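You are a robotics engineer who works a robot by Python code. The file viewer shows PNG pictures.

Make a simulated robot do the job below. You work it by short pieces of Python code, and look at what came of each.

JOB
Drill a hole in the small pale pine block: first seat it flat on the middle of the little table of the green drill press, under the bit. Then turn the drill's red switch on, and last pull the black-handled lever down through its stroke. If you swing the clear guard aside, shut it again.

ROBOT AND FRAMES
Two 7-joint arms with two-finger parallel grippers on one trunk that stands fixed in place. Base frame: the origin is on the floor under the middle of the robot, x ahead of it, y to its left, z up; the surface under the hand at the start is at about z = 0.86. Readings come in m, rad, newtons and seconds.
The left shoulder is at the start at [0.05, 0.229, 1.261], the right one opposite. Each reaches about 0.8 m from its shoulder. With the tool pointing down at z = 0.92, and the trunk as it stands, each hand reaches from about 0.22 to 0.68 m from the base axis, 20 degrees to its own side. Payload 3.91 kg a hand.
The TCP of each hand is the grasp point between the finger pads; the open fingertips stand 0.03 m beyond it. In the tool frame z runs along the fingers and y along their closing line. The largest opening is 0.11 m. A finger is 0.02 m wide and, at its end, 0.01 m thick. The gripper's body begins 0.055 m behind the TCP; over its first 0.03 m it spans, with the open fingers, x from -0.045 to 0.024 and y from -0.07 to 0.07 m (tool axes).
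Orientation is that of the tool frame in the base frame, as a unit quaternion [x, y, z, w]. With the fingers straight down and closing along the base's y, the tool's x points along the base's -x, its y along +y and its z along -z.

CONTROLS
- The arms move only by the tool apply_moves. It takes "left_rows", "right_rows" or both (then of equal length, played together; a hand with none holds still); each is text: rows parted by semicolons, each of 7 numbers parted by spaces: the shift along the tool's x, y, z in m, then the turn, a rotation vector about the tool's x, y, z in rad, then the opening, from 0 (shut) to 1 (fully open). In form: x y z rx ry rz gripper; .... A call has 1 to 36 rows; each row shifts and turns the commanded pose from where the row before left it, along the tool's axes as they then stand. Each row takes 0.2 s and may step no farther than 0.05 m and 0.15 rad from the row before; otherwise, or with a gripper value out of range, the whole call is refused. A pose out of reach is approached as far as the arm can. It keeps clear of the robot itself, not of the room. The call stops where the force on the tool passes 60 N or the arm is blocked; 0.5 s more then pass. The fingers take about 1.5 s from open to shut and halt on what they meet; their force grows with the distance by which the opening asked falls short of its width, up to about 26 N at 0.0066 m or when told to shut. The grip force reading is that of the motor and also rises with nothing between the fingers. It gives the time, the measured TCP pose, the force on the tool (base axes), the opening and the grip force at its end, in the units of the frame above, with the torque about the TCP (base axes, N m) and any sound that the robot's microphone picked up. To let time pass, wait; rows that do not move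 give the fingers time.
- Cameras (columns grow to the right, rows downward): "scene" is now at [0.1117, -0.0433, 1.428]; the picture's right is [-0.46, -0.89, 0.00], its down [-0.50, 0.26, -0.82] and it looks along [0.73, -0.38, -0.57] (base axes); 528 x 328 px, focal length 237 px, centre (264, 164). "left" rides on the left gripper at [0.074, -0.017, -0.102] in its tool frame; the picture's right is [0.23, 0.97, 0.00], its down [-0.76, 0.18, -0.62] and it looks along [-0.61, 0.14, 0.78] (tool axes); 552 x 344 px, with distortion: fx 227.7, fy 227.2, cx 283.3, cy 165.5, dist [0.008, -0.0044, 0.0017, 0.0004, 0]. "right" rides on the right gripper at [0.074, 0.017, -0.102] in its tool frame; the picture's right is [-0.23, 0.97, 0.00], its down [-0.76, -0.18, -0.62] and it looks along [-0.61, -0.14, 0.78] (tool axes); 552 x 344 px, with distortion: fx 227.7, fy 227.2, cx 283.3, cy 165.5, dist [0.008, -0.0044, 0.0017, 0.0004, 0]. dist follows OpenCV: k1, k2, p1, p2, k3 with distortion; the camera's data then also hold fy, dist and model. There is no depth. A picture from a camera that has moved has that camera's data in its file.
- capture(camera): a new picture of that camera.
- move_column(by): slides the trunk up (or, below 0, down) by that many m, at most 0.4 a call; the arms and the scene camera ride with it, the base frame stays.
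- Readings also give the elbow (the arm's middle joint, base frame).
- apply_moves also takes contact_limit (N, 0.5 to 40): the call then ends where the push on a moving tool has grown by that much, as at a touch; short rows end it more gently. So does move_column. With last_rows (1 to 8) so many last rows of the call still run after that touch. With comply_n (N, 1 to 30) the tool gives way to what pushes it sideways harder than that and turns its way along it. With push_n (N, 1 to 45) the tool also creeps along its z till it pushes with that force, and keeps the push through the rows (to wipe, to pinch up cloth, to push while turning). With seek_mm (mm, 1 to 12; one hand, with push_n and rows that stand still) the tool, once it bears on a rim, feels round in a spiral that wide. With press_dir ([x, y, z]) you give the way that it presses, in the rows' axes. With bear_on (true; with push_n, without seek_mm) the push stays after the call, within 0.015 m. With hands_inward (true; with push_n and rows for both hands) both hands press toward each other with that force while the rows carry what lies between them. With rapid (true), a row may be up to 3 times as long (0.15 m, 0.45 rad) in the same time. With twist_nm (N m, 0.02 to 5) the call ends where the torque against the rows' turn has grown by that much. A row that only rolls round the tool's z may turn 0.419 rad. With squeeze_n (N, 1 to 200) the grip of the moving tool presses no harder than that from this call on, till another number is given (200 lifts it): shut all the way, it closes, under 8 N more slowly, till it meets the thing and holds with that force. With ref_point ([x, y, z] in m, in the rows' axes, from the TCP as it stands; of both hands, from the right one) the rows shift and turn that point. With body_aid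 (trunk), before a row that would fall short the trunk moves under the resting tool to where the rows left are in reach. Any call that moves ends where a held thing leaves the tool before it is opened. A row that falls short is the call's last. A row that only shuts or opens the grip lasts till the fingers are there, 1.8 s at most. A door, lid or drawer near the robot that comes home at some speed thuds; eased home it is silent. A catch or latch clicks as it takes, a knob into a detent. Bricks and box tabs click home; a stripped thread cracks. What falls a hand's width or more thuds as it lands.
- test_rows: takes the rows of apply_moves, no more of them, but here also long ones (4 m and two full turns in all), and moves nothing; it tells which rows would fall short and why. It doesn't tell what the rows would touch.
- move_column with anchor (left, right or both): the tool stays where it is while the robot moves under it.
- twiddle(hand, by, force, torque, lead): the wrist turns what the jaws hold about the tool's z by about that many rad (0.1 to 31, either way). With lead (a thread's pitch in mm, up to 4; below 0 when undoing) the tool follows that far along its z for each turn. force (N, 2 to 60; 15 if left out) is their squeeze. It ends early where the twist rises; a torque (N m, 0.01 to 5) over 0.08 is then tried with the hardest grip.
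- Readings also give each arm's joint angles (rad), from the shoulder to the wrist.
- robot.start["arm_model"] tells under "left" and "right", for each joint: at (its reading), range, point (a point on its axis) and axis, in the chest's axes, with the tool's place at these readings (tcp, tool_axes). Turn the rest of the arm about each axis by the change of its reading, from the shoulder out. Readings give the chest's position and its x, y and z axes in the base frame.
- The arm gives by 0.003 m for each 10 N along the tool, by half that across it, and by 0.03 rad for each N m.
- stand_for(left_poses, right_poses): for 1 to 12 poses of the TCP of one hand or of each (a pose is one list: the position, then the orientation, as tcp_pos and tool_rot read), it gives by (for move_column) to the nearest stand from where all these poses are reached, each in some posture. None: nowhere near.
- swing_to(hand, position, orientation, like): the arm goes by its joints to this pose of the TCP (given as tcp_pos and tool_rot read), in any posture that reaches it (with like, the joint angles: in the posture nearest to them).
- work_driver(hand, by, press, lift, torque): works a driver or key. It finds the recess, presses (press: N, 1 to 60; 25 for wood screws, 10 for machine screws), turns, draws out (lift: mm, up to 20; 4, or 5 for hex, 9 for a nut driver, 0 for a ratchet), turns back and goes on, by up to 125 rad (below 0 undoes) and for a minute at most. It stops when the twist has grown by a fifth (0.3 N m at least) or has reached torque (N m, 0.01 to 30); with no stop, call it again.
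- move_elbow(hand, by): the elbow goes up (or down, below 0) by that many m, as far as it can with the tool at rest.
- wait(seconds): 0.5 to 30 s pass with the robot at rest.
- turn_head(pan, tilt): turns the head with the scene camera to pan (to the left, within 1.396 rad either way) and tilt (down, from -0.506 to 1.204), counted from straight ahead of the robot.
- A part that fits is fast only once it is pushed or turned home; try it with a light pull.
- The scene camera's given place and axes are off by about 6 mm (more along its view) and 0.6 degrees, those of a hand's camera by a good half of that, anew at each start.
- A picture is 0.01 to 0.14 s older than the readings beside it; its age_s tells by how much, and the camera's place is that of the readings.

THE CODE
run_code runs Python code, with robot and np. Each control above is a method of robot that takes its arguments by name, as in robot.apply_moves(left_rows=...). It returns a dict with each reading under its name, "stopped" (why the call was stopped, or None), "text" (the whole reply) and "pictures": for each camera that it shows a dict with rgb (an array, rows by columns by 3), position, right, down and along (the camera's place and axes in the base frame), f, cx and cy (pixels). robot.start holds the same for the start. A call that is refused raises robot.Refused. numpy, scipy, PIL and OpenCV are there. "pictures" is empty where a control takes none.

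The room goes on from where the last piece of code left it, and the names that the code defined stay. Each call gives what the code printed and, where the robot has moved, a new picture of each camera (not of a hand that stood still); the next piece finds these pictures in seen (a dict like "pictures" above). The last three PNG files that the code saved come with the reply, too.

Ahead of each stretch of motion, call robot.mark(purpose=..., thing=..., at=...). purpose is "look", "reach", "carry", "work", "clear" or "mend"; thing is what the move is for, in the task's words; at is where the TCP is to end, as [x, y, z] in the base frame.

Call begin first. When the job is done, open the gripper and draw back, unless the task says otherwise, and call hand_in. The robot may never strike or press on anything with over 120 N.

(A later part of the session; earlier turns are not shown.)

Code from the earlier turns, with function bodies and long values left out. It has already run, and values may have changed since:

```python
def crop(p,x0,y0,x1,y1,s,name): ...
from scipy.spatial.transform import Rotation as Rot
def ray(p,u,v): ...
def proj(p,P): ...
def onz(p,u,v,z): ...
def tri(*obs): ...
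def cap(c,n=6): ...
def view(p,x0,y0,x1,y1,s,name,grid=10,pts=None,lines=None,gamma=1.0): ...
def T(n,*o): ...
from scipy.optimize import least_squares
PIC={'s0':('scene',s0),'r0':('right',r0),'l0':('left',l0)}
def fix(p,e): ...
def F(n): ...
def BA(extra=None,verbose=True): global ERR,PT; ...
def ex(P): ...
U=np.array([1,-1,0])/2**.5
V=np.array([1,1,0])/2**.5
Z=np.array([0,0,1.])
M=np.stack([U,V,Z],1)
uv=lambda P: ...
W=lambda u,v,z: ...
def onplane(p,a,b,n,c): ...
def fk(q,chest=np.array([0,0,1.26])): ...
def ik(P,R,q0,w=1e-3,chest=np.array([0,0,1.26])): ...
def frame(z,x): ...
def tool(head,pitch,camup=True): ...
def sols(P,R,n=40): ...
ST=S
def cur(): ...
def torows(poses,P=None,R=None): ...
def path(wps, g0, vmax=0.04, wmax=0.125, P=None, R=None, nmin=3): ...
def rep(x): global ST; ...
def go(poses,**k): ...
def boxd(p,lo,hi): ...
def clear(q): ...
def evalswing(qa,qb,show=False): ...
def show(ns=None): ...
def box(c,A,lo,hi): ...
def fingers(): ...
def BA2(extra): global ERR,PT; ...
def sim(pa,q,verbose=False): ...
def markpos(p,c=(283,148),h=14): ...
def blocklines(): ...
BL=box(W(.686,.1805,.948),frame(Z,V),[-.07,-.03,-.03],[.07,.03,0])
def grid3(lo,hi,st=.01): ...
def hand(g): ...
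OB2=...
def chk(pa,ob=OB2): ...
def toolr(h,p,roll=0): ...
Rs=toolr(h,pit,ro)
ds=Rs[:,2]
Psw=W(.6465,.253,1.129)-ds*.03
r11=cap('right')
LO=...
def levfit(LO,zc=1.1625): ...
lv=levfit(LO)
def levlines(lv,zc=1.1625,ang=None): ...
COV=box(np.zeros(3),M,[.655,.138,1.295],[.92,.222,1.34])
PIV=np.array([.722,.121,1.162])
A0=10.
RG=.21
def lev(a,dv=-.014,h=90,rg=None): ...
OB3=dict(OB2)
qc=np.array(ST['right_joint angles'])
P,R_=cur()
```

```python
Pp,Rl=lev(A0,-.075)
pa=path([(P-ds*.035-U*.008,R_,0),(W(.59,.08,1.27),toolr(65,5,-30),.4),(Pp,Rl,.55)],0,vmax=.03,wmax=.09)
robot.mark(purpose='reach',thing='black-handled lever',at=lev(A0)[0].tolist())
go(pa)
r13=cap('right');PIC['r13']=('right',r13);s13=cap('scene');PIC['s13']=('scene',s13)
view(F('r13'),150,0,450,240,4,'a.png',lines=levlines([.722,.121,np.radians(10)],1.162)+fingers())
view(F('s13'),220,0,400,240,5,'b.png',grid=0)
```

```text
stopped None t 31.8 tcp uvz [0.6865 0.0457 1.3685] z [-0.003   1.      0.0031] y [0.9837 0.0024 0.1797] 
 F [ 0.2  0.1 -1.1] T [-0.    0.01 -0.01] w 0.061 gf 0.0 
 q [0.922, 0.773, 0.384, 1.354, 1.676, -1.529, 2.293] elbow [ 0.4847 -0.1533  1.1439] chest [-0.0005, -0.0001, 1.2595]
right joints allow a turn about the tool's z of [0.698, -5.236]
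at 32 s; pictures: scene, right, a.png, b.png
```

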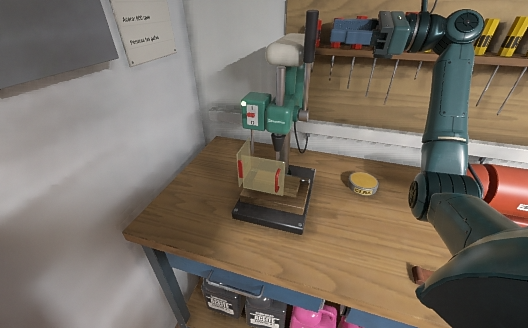

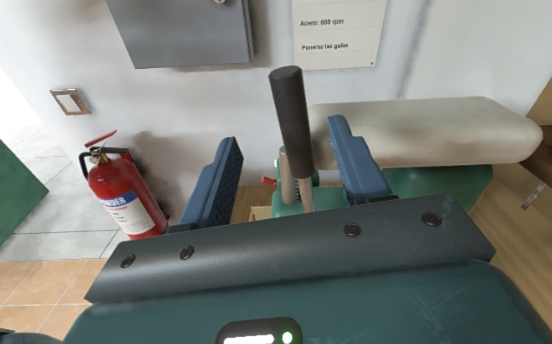

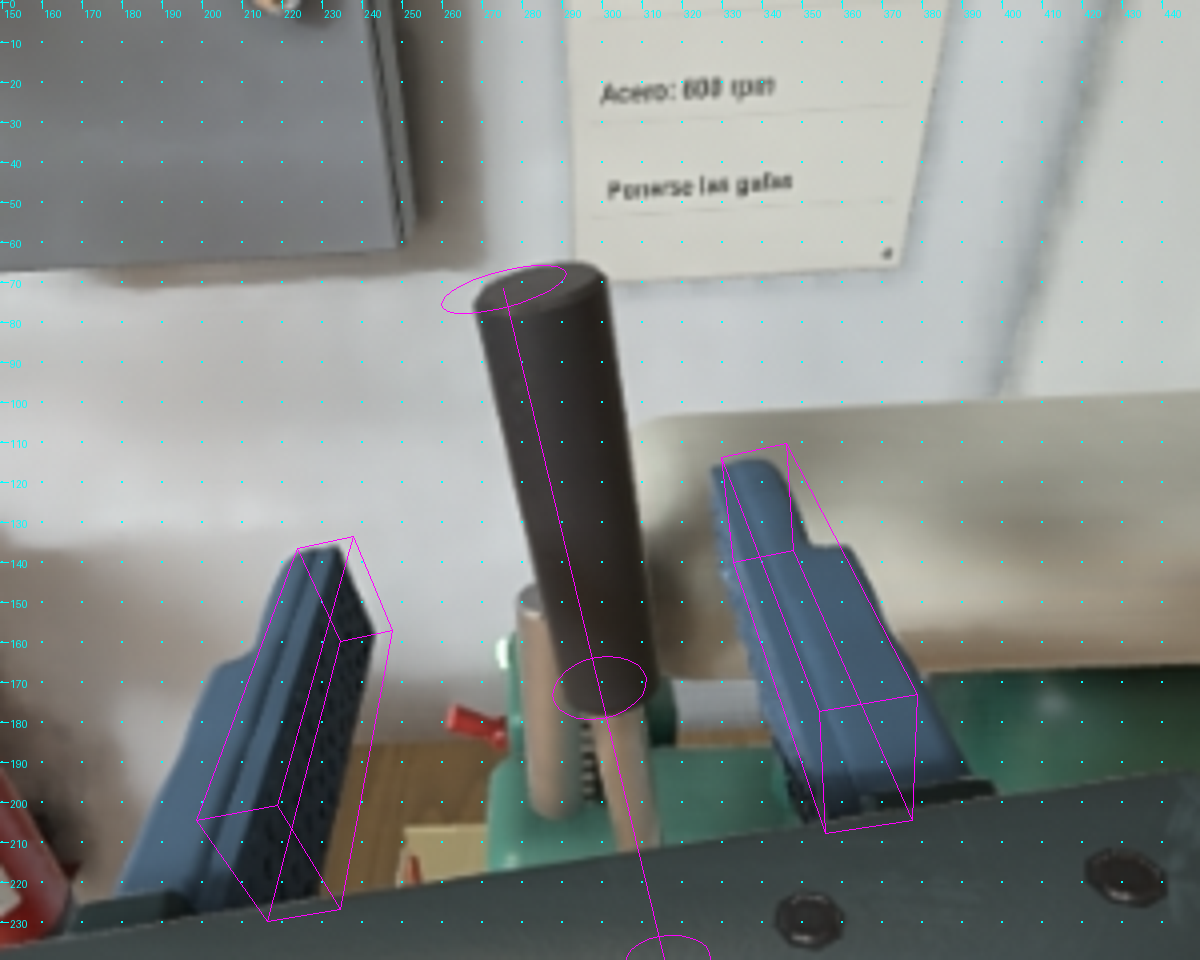

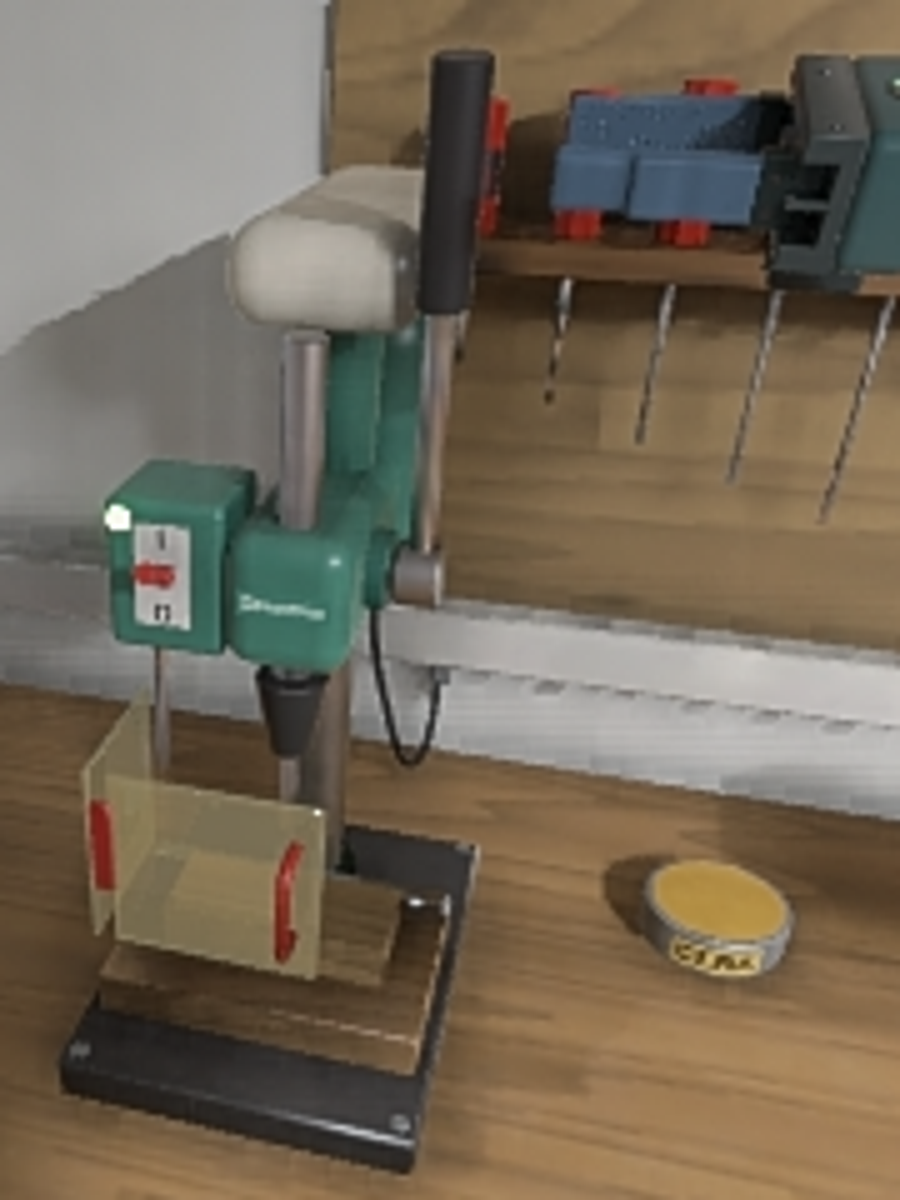

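```python
LO2=LO+[('r13',284.5,71.5),('r13',301.8,170),('r13',308.3,210)]*2
lv=levfit(LO2,1.162)
top,e=tri((F('r13'),284.5,71.5),(F('s0'),311.8,11));print(uv(top),e)
PIV=np.array([lv[0],lv[1],1.162]);A0=np.degrees(lv[2])
Pg,Rl=lev(A0,-.015);print(uv(Pg))
robot.mark(purpose='reach',thing='black-handled lever',at=Pg.tolist())
go(path([(Pg,Rl,.45)],.55,vmax=.02)+[(Pg,Rl,0)]*3)
r14=cap('right');PIC['r14']=('right',r14)
view(F('r14'),150,0,450,240,4,'a.png',lines=levlines(lv,1.162)+fingers())
```

```text
[0.7209 0.1207 0.1443] 8.265079876615296 [ 2.3  0.4 -1.8 -1.7 -1.2 -1.7  0.2  2.2  2.  -0.5 -1.3 -0.6  0.4  1.6 -0.6  0.4  1.6]
[0.6872 0.1229 1.3984] [0.0008 0.0008]
[0.6907 0.1057 1.3698]
stopped None t 34.1 tcp uvz [0.6911 0.1065 1.3676] z [ 0.0011  1.     -0.0019] y [ 0.99   -0.0008  0.1412] 
 F [2.1 0.8 1.4] T [-0.01 -0.09  0.02] w 0.0249 gf 25.7 
 q [1.005, 0.693, 0.257, 1.314, 1.597, -1.442, 2.316] elbow [ 0.4895 -0.1203  1.1486] chest [0.0, -0.0003, 1.2595]
left_mean force [0.18, 0.19, 0.1]
right_mean force [2.61, -1.6, 0.26]
right joints allow a turn about the tool's z of [0.698, -5.236]
at 34 s; pictures: scene, right, a.png
```

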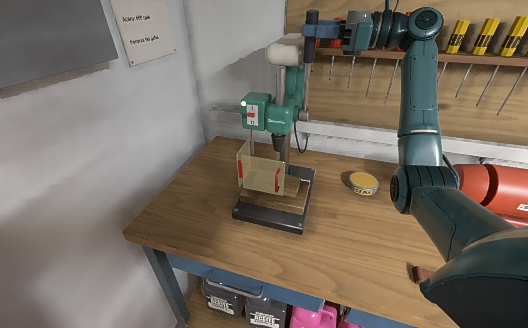

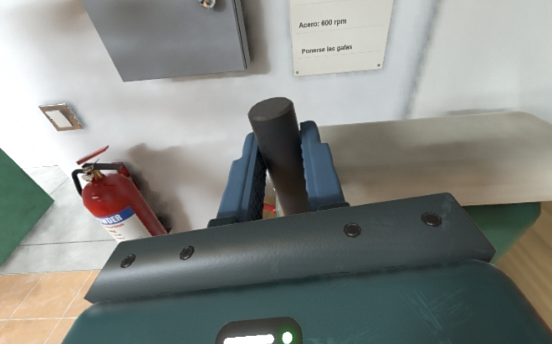

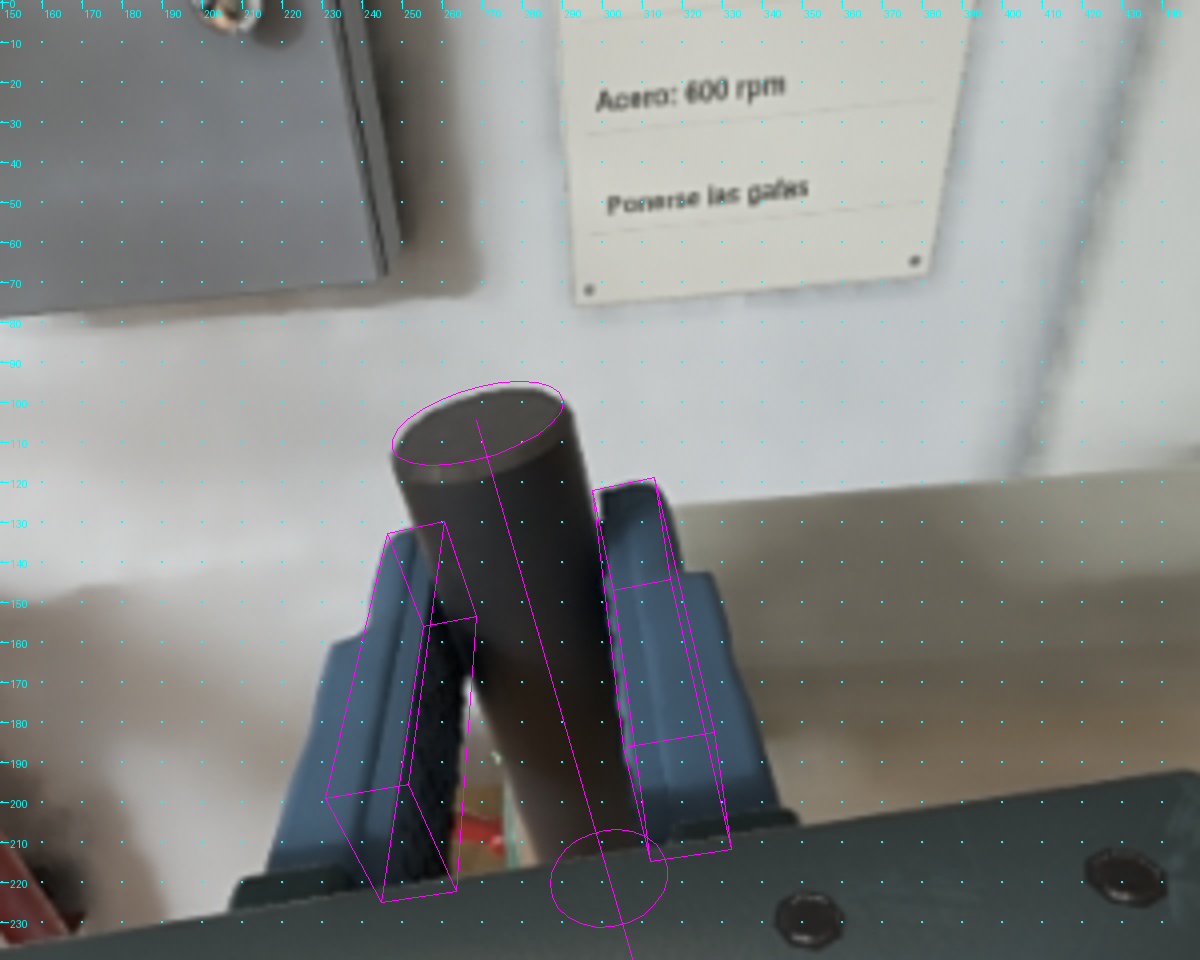

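```python
def ang():
    P,R_=cur();d=uv(P)-PIV;return np.degrees(np.arctan2(-d[0],d[2])),np.hypot(d[0],d[2])
def arc(steps,dr=0,dv=0,**k):
    a,r0_=ang();n=len(steps);P0,R0=lev(a,-.015,rg=r0_)
    ps=[(*lev(a+s_,-.015+dv*(i+1)/n,rg=r0_+dr*(i+1)/n),0) for i,s_ in enumerate(np.cumsum(steps))]
    x=robot.apply_moves(right_rows=torows(ps,P0,R0),**k);rep(x)
    P,R_=cur();print('angle,r',ang(),'F tool (radial, back, v)',(R_.T@x['right_ft_force']).round(1),'T',(R_.T@x['right_ft_torque']).round(2));return x
robot.mark(purpose='work',thing='black-handled lever',at=lev(100,-.015)[0].tolist())
x=arc([1.5,3,4,4,4,4,4,4,3.5,2.5,1.5])
s15=cap('scene');PIC['s15']=('scene',s15)
view(F('s15'),220,60,380,240,6,'b.png',pts=[W(.686,.1805,z) for z in np.arange(.92,1.13,.02)])
```

```text
stopped None t 36.9 tcp uvz [0.576  0.1063 1.3117] z [0.0058 1.     0.0012] y [ 0.7171 -0.005   0.697 ] 
 F [ 4.1 -0.1 -0.3] T [ 0.03 -0.14  0.1 ] w 0.0249 gf 26.1 
 q [0.565, 0.583, 0.447, 1.918, 1.569, -1.358, 1.925] elbow [ 0.4293 -0.1433  1.0572] chest [0.0003, -0.0007, 1.2602]
right joints allow a turn about the tool's z of [1.047, -4.887]
angle,r (np.float64(44.058863809768965), np.float64(0.20831427161774355)) F tool (radial, back, v) [-3.1  2.7 -0.1] T [ 0.05  0.09 -0.14]
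at 37 s; pictures: scene, right, b.png
```

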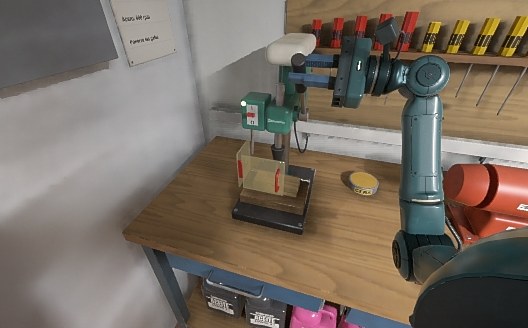

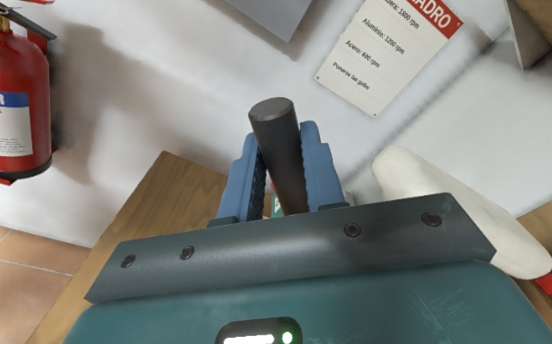

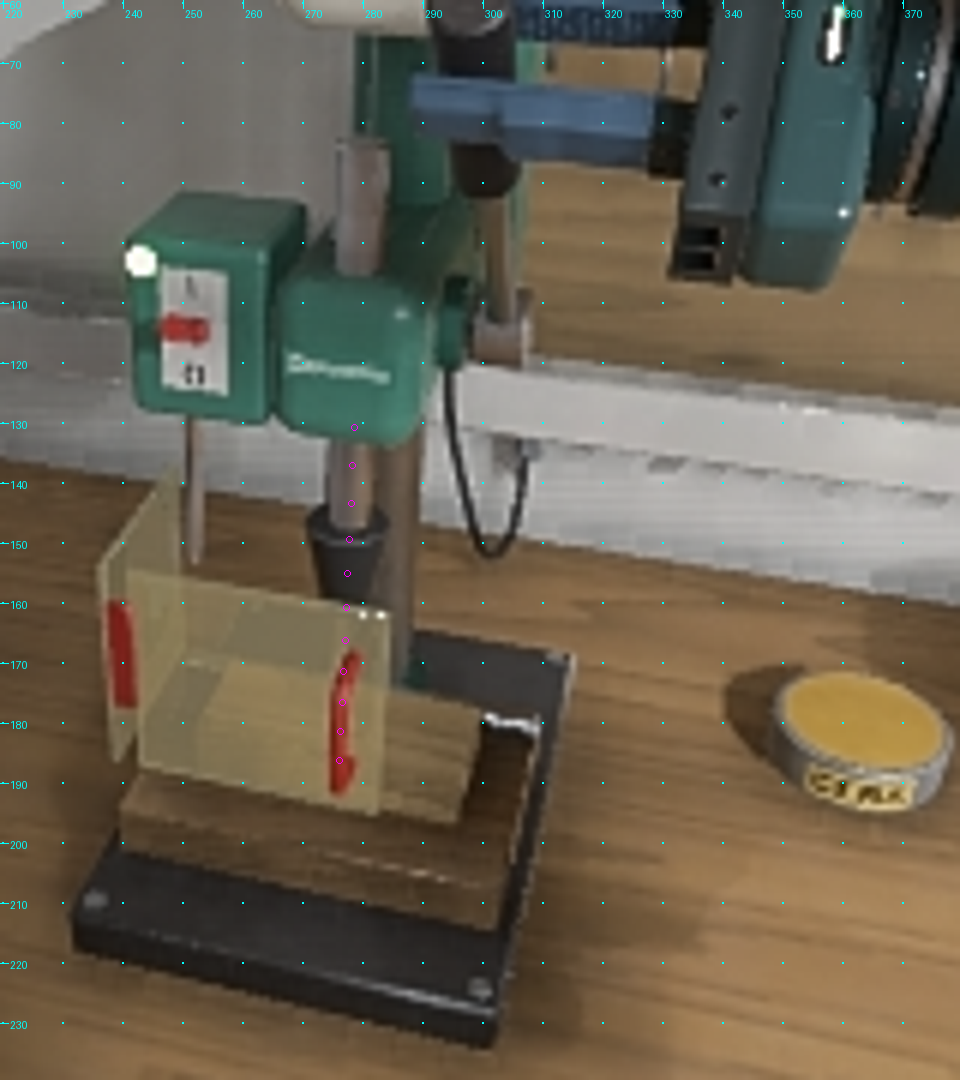

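```python
robot.mark(purpose='work',thing='black-handled lever',at=lev(88,-.015)[0].tolist())
x=arc([1.3]*35,dr=-.001,contact_limit=18)
s16=cap('scene');PIC['s16']=('scene',s16)
view(F('s16'),220,60,380,240,6,'b.png',pts=[W(.686,.1805,z) for z in np.arange(.92,1.13,.02)])
```

```text
stopped stopped in row 35 (right hand): the force on the tool changed by as much as was asked; the commanded pose now lies on the row's line, as far along as the tool got t 44.4 tcp uvz [0.5139 0.1071 1.186 ] z [0.0148 0.9997 0.0183] y [ 0.0872 -0.0195  0.996 ] 
 F [ 4.4  2.7 13.6] T [-0.07  0.71 -0.09] w 0.0256 gf 26.0 
 q [0.129, 0.314, 0.553, 2.14, 1.56, -1.281, 0.956] elbow [ 0.3138 -0.1643  0.9727] chest [-0.0006, 0.0007, 1.2616]
right joints allow a turn about the tool's z of [2.094, -3.84]
heard thud
stopped in row 35 (right hand) the force on the tool changed by as much as was asked; the commanded pose now lies on the row's line, as far along as the tool got
angle,r (np.float64(83.38480063257477), np.float64(0.20833212640821336)) F tool (radial, back, v) [-3.1 13.9  3. ] T [ 0.07 -0.11  0.7 ]
at 44 s; pictures: scene, right, b.png
```

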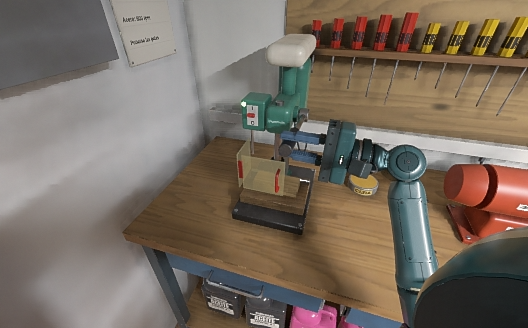

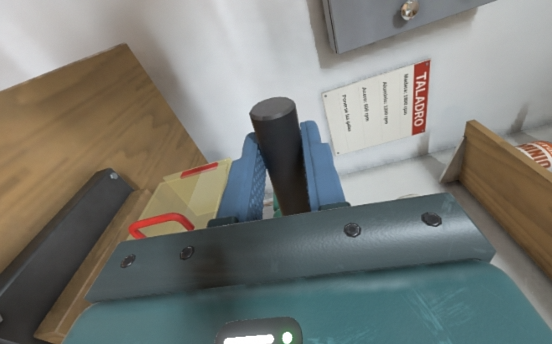

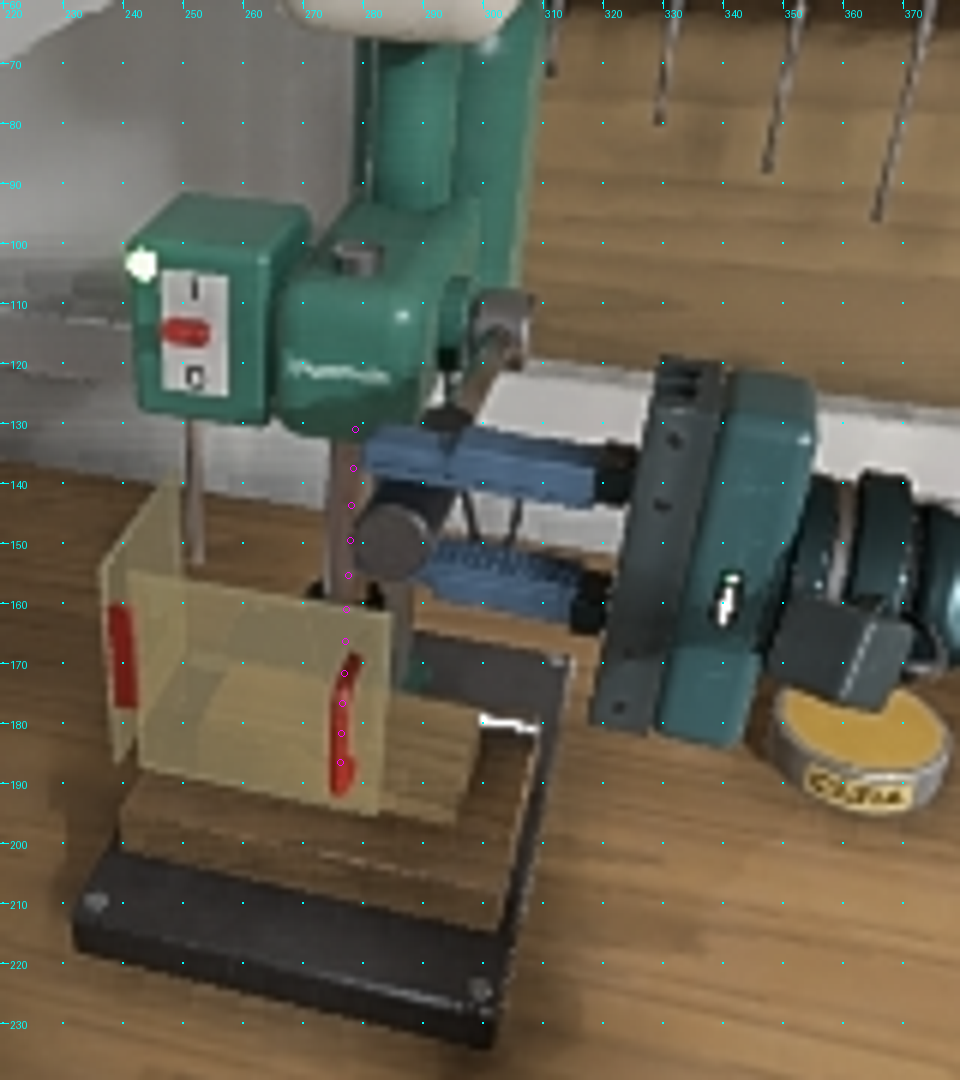

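```python
za=onplane(F('s13'),281,67.5,U,.686)[2];zb_=onplane(F('s15'),280,83.5,U,.686)[2];zc=onplane(F('s16'),279.5,101,U,.686)[2]
print('quill travel',za-zb_,za-zc,'bit tip z',1.0-(za-zc))
x=robot.wait(seconds=0.8);rep(x);print(ang())
```

```text
quill travel 0.037660861993846995 0.08041526035879154 bit tip z 0.9195847396412085
stopped None t 45.2 tcp uvz [0.5139 0.1071 1.1861] z [0.0148 0.9997 0.0183] y [ 0.0872 -0.0195  0.996 ] 
 F [ 5.4  2.  13.4] T [-0.04  0.69 -0.1 ] w 0.0256 gf 26.0 
 q [0.129, 0.314, 0.553, 2.14, 1.56, -1.281, 0.956] elbow [ 0.3138 -0.1643  0.9727] chest [-0.0006, 0.0007, 1.2617]
left_mean force [0.13, 0.36, -0.14]
right_mean force [4.36, -1.32, 13.3]
(np.float64(83.35748311431689), np.float64(0.20834367015526964))
at 45 s; pictures: scene
```

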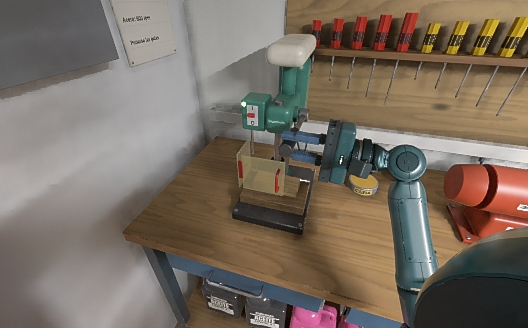

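```python
robot.mark(purpose='work',thing='black-handled lever',at=lev(A0,-.015)[0].tolist())
st=[1.5,2.5]+[3]*9+[4]*8+[3.5,2.5,2];print(sum(st))
x=arc([-a for a in st],dr=.001)
```

```text
71.0
stopped None t 49.9 tcp uvz [0.6684 0.1065 1.3638] z [0.0061 1.     0.0003] y [ 0.9681 -0.006   0.2503] 
 F [ 4.2  4.3 -0.7] T [-0.05  0.3  -0.01] w 0.0251 gf 26.4 
 q [0.916, 0.702, 0.279, 1.447, 1.616, -1.405, 2.276] elbow [ 0.4839 -0.1322  1.1339] chest [0.0004, 0.0003, 1.2605]
right joints allow a turn about the tool's z of [0.698, -5.236]
angle,r (np.float64(14.58617782364243), np.float64(0.20852062987633693)) F tool (radial, back, v) [-1.7  3.8  4.3] T [ 0.   -0.05  0.3 ]
at 50 s; pictures: scene, right
```

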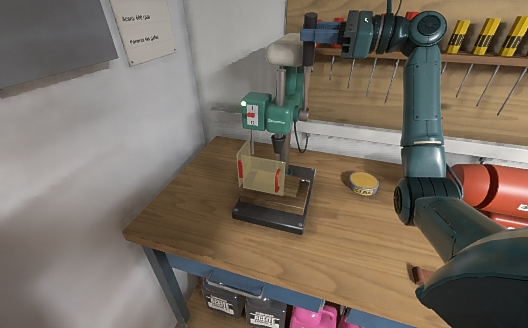

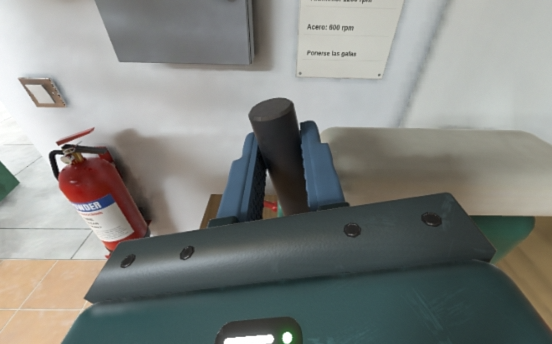

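```python
x=arc([-2,-2,-1.2,-.7],dv=.0005)
P,R_=cur();Pend=W(.645,-.04,1.22)
pa=[(P,R_,.55)]+path([(P-V*.06,R_,.6),(Pend,tool(86,18),1)],.55,vmax=.03)
t=robot.test_rows(right_rows=torows(pa))['text'];print(t,chk(pa[4:],OB3))
Q=sim(pa,np.array(ST['right_joint angles']));print(clear(Q[-1]))
if t=='every row is in reach':
    robot.mark(purpose='clear',thing='black-handled lever',at=Pend.tolist())
    go(pa)
    r17=cap('right');PIC['r17']=('right',r17);s17=cap('scene');PIC['s17']=('scene',s17)
    view(F('r17'),200,30,370,200,7,'a.png',grid=0,lines=BL,gamma=.8)
    view(F('s17'),220,0,400,240,5,'b.png',grid=0)
```

```text
stopped None t 51.0 tcp uvz [0.6911 0.1067 1.3691] z [0.0053 1.     0.0012] y [ 0.9882 -0.0054  0.153 ] 
 F [ 3.5  4.4 -0.2] T [-0.25  0.01 -0.04] w 0.0251 gf 25.8 
 q [0.99, 0.709, 0.246, 1.33, 1.618, -1.421, 2.313] elbow [ 0.4867 -0.1271  1.1467] chest [0.0004, 0.0005, 1.2606]
right joints allow a turn about the tool's z of [0.698, -5.236]
angle,r (np.float64(8.192217662294755), np.float64(0.20923511996775762)) F tool (radial, back, v) [-0.7  3.4  4.4] T [-0.   -0.26  0.01]
every row is in reach {'guard': 0.195, 'ghandle': 0.21, 'head': 0.159, 'hub': 0.127, 'chuck': 0.19, 'swbox': 0.207, 'top': 0.075, 'table': 0.268, 'grinder': 0.174, 'rod': 0.08, 'handle': 0.046, 'toggle': 0.246}
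{'grinder': np.float64(0.1103575246336439), 'press': np.float64(0.07200347132670842), 'lever': np.float64(0.11607118279736314), 'bench': np.float64(0.15155915128099284)}
stopped None t 55.5 tcp uvz [ 0.6434 -0.0412  1.2203] z [ 0.0689  0.951  -0.3015] y [ 0.9975 -0.071   0.004 ] 
 F [-0.1  0.1  0.1] T [-0.04 -0.01  0.01] w 0.1076 gf 0.1 
 q [0.326, 0.787, 0.761, 1.646, 1.658, -1.696, 2.409] elbow [ 0.4178 -0.2299  1.0677] chest [-0.0, 0.0005, 1.2606]
right joints allow a turn about the tool's z of [0.524, -5.411]
at 56 s; pictures: scene, right, a.png, b.png
```

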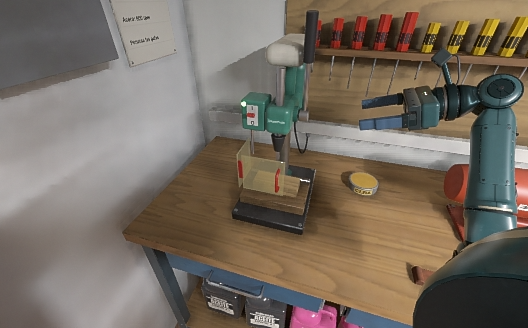

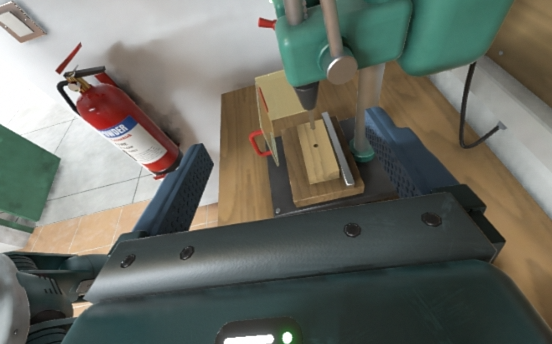

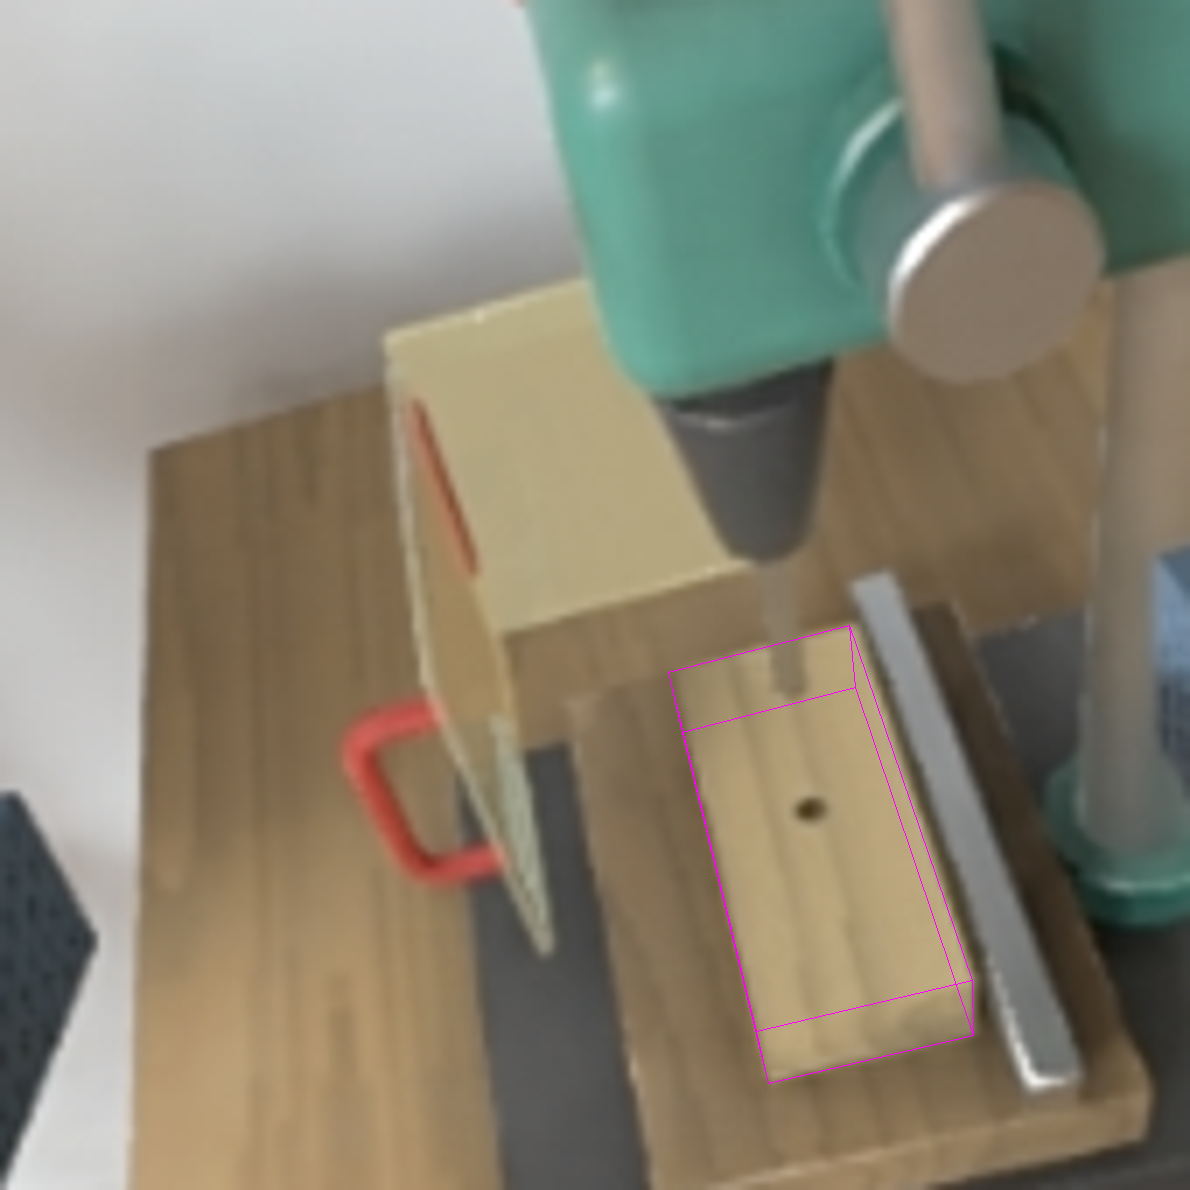

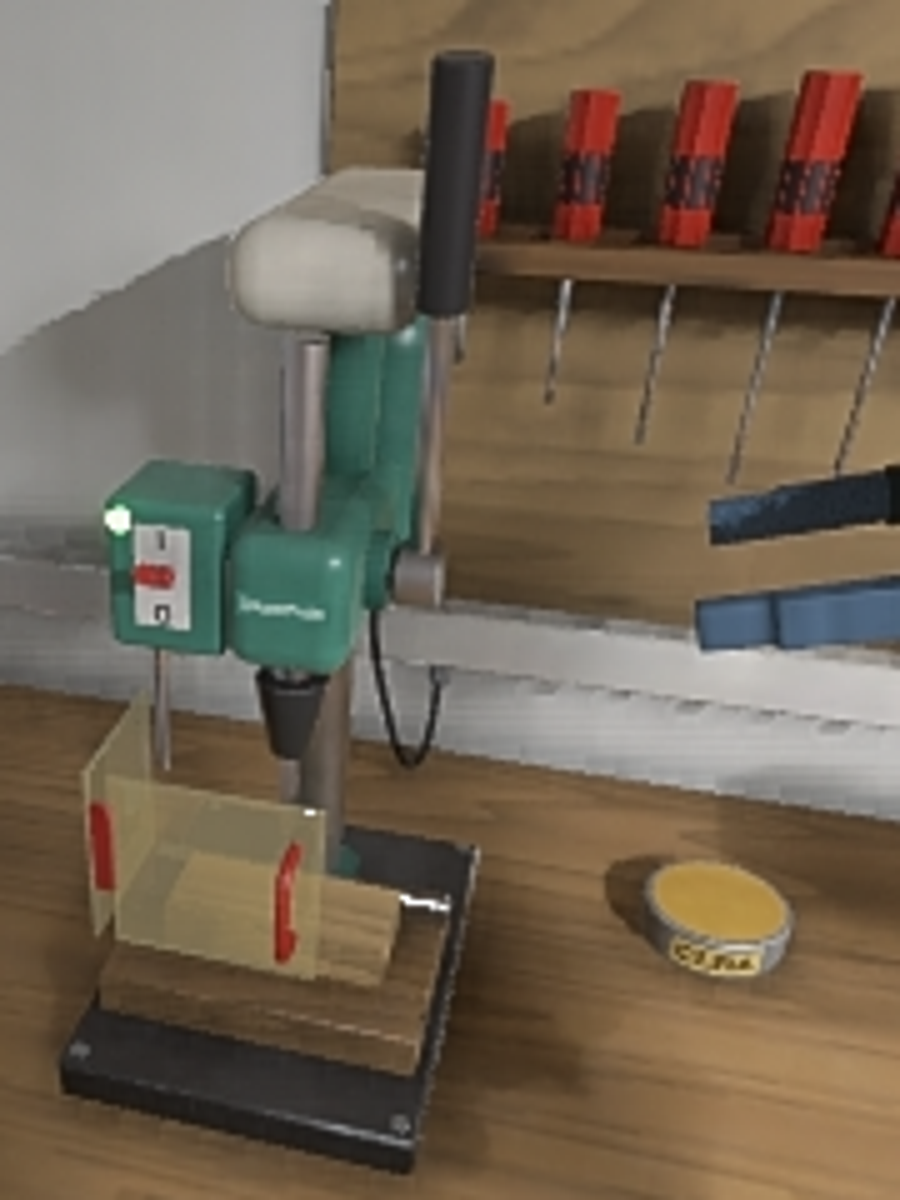

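Request:
hand_in()

```text
Handed in.
```

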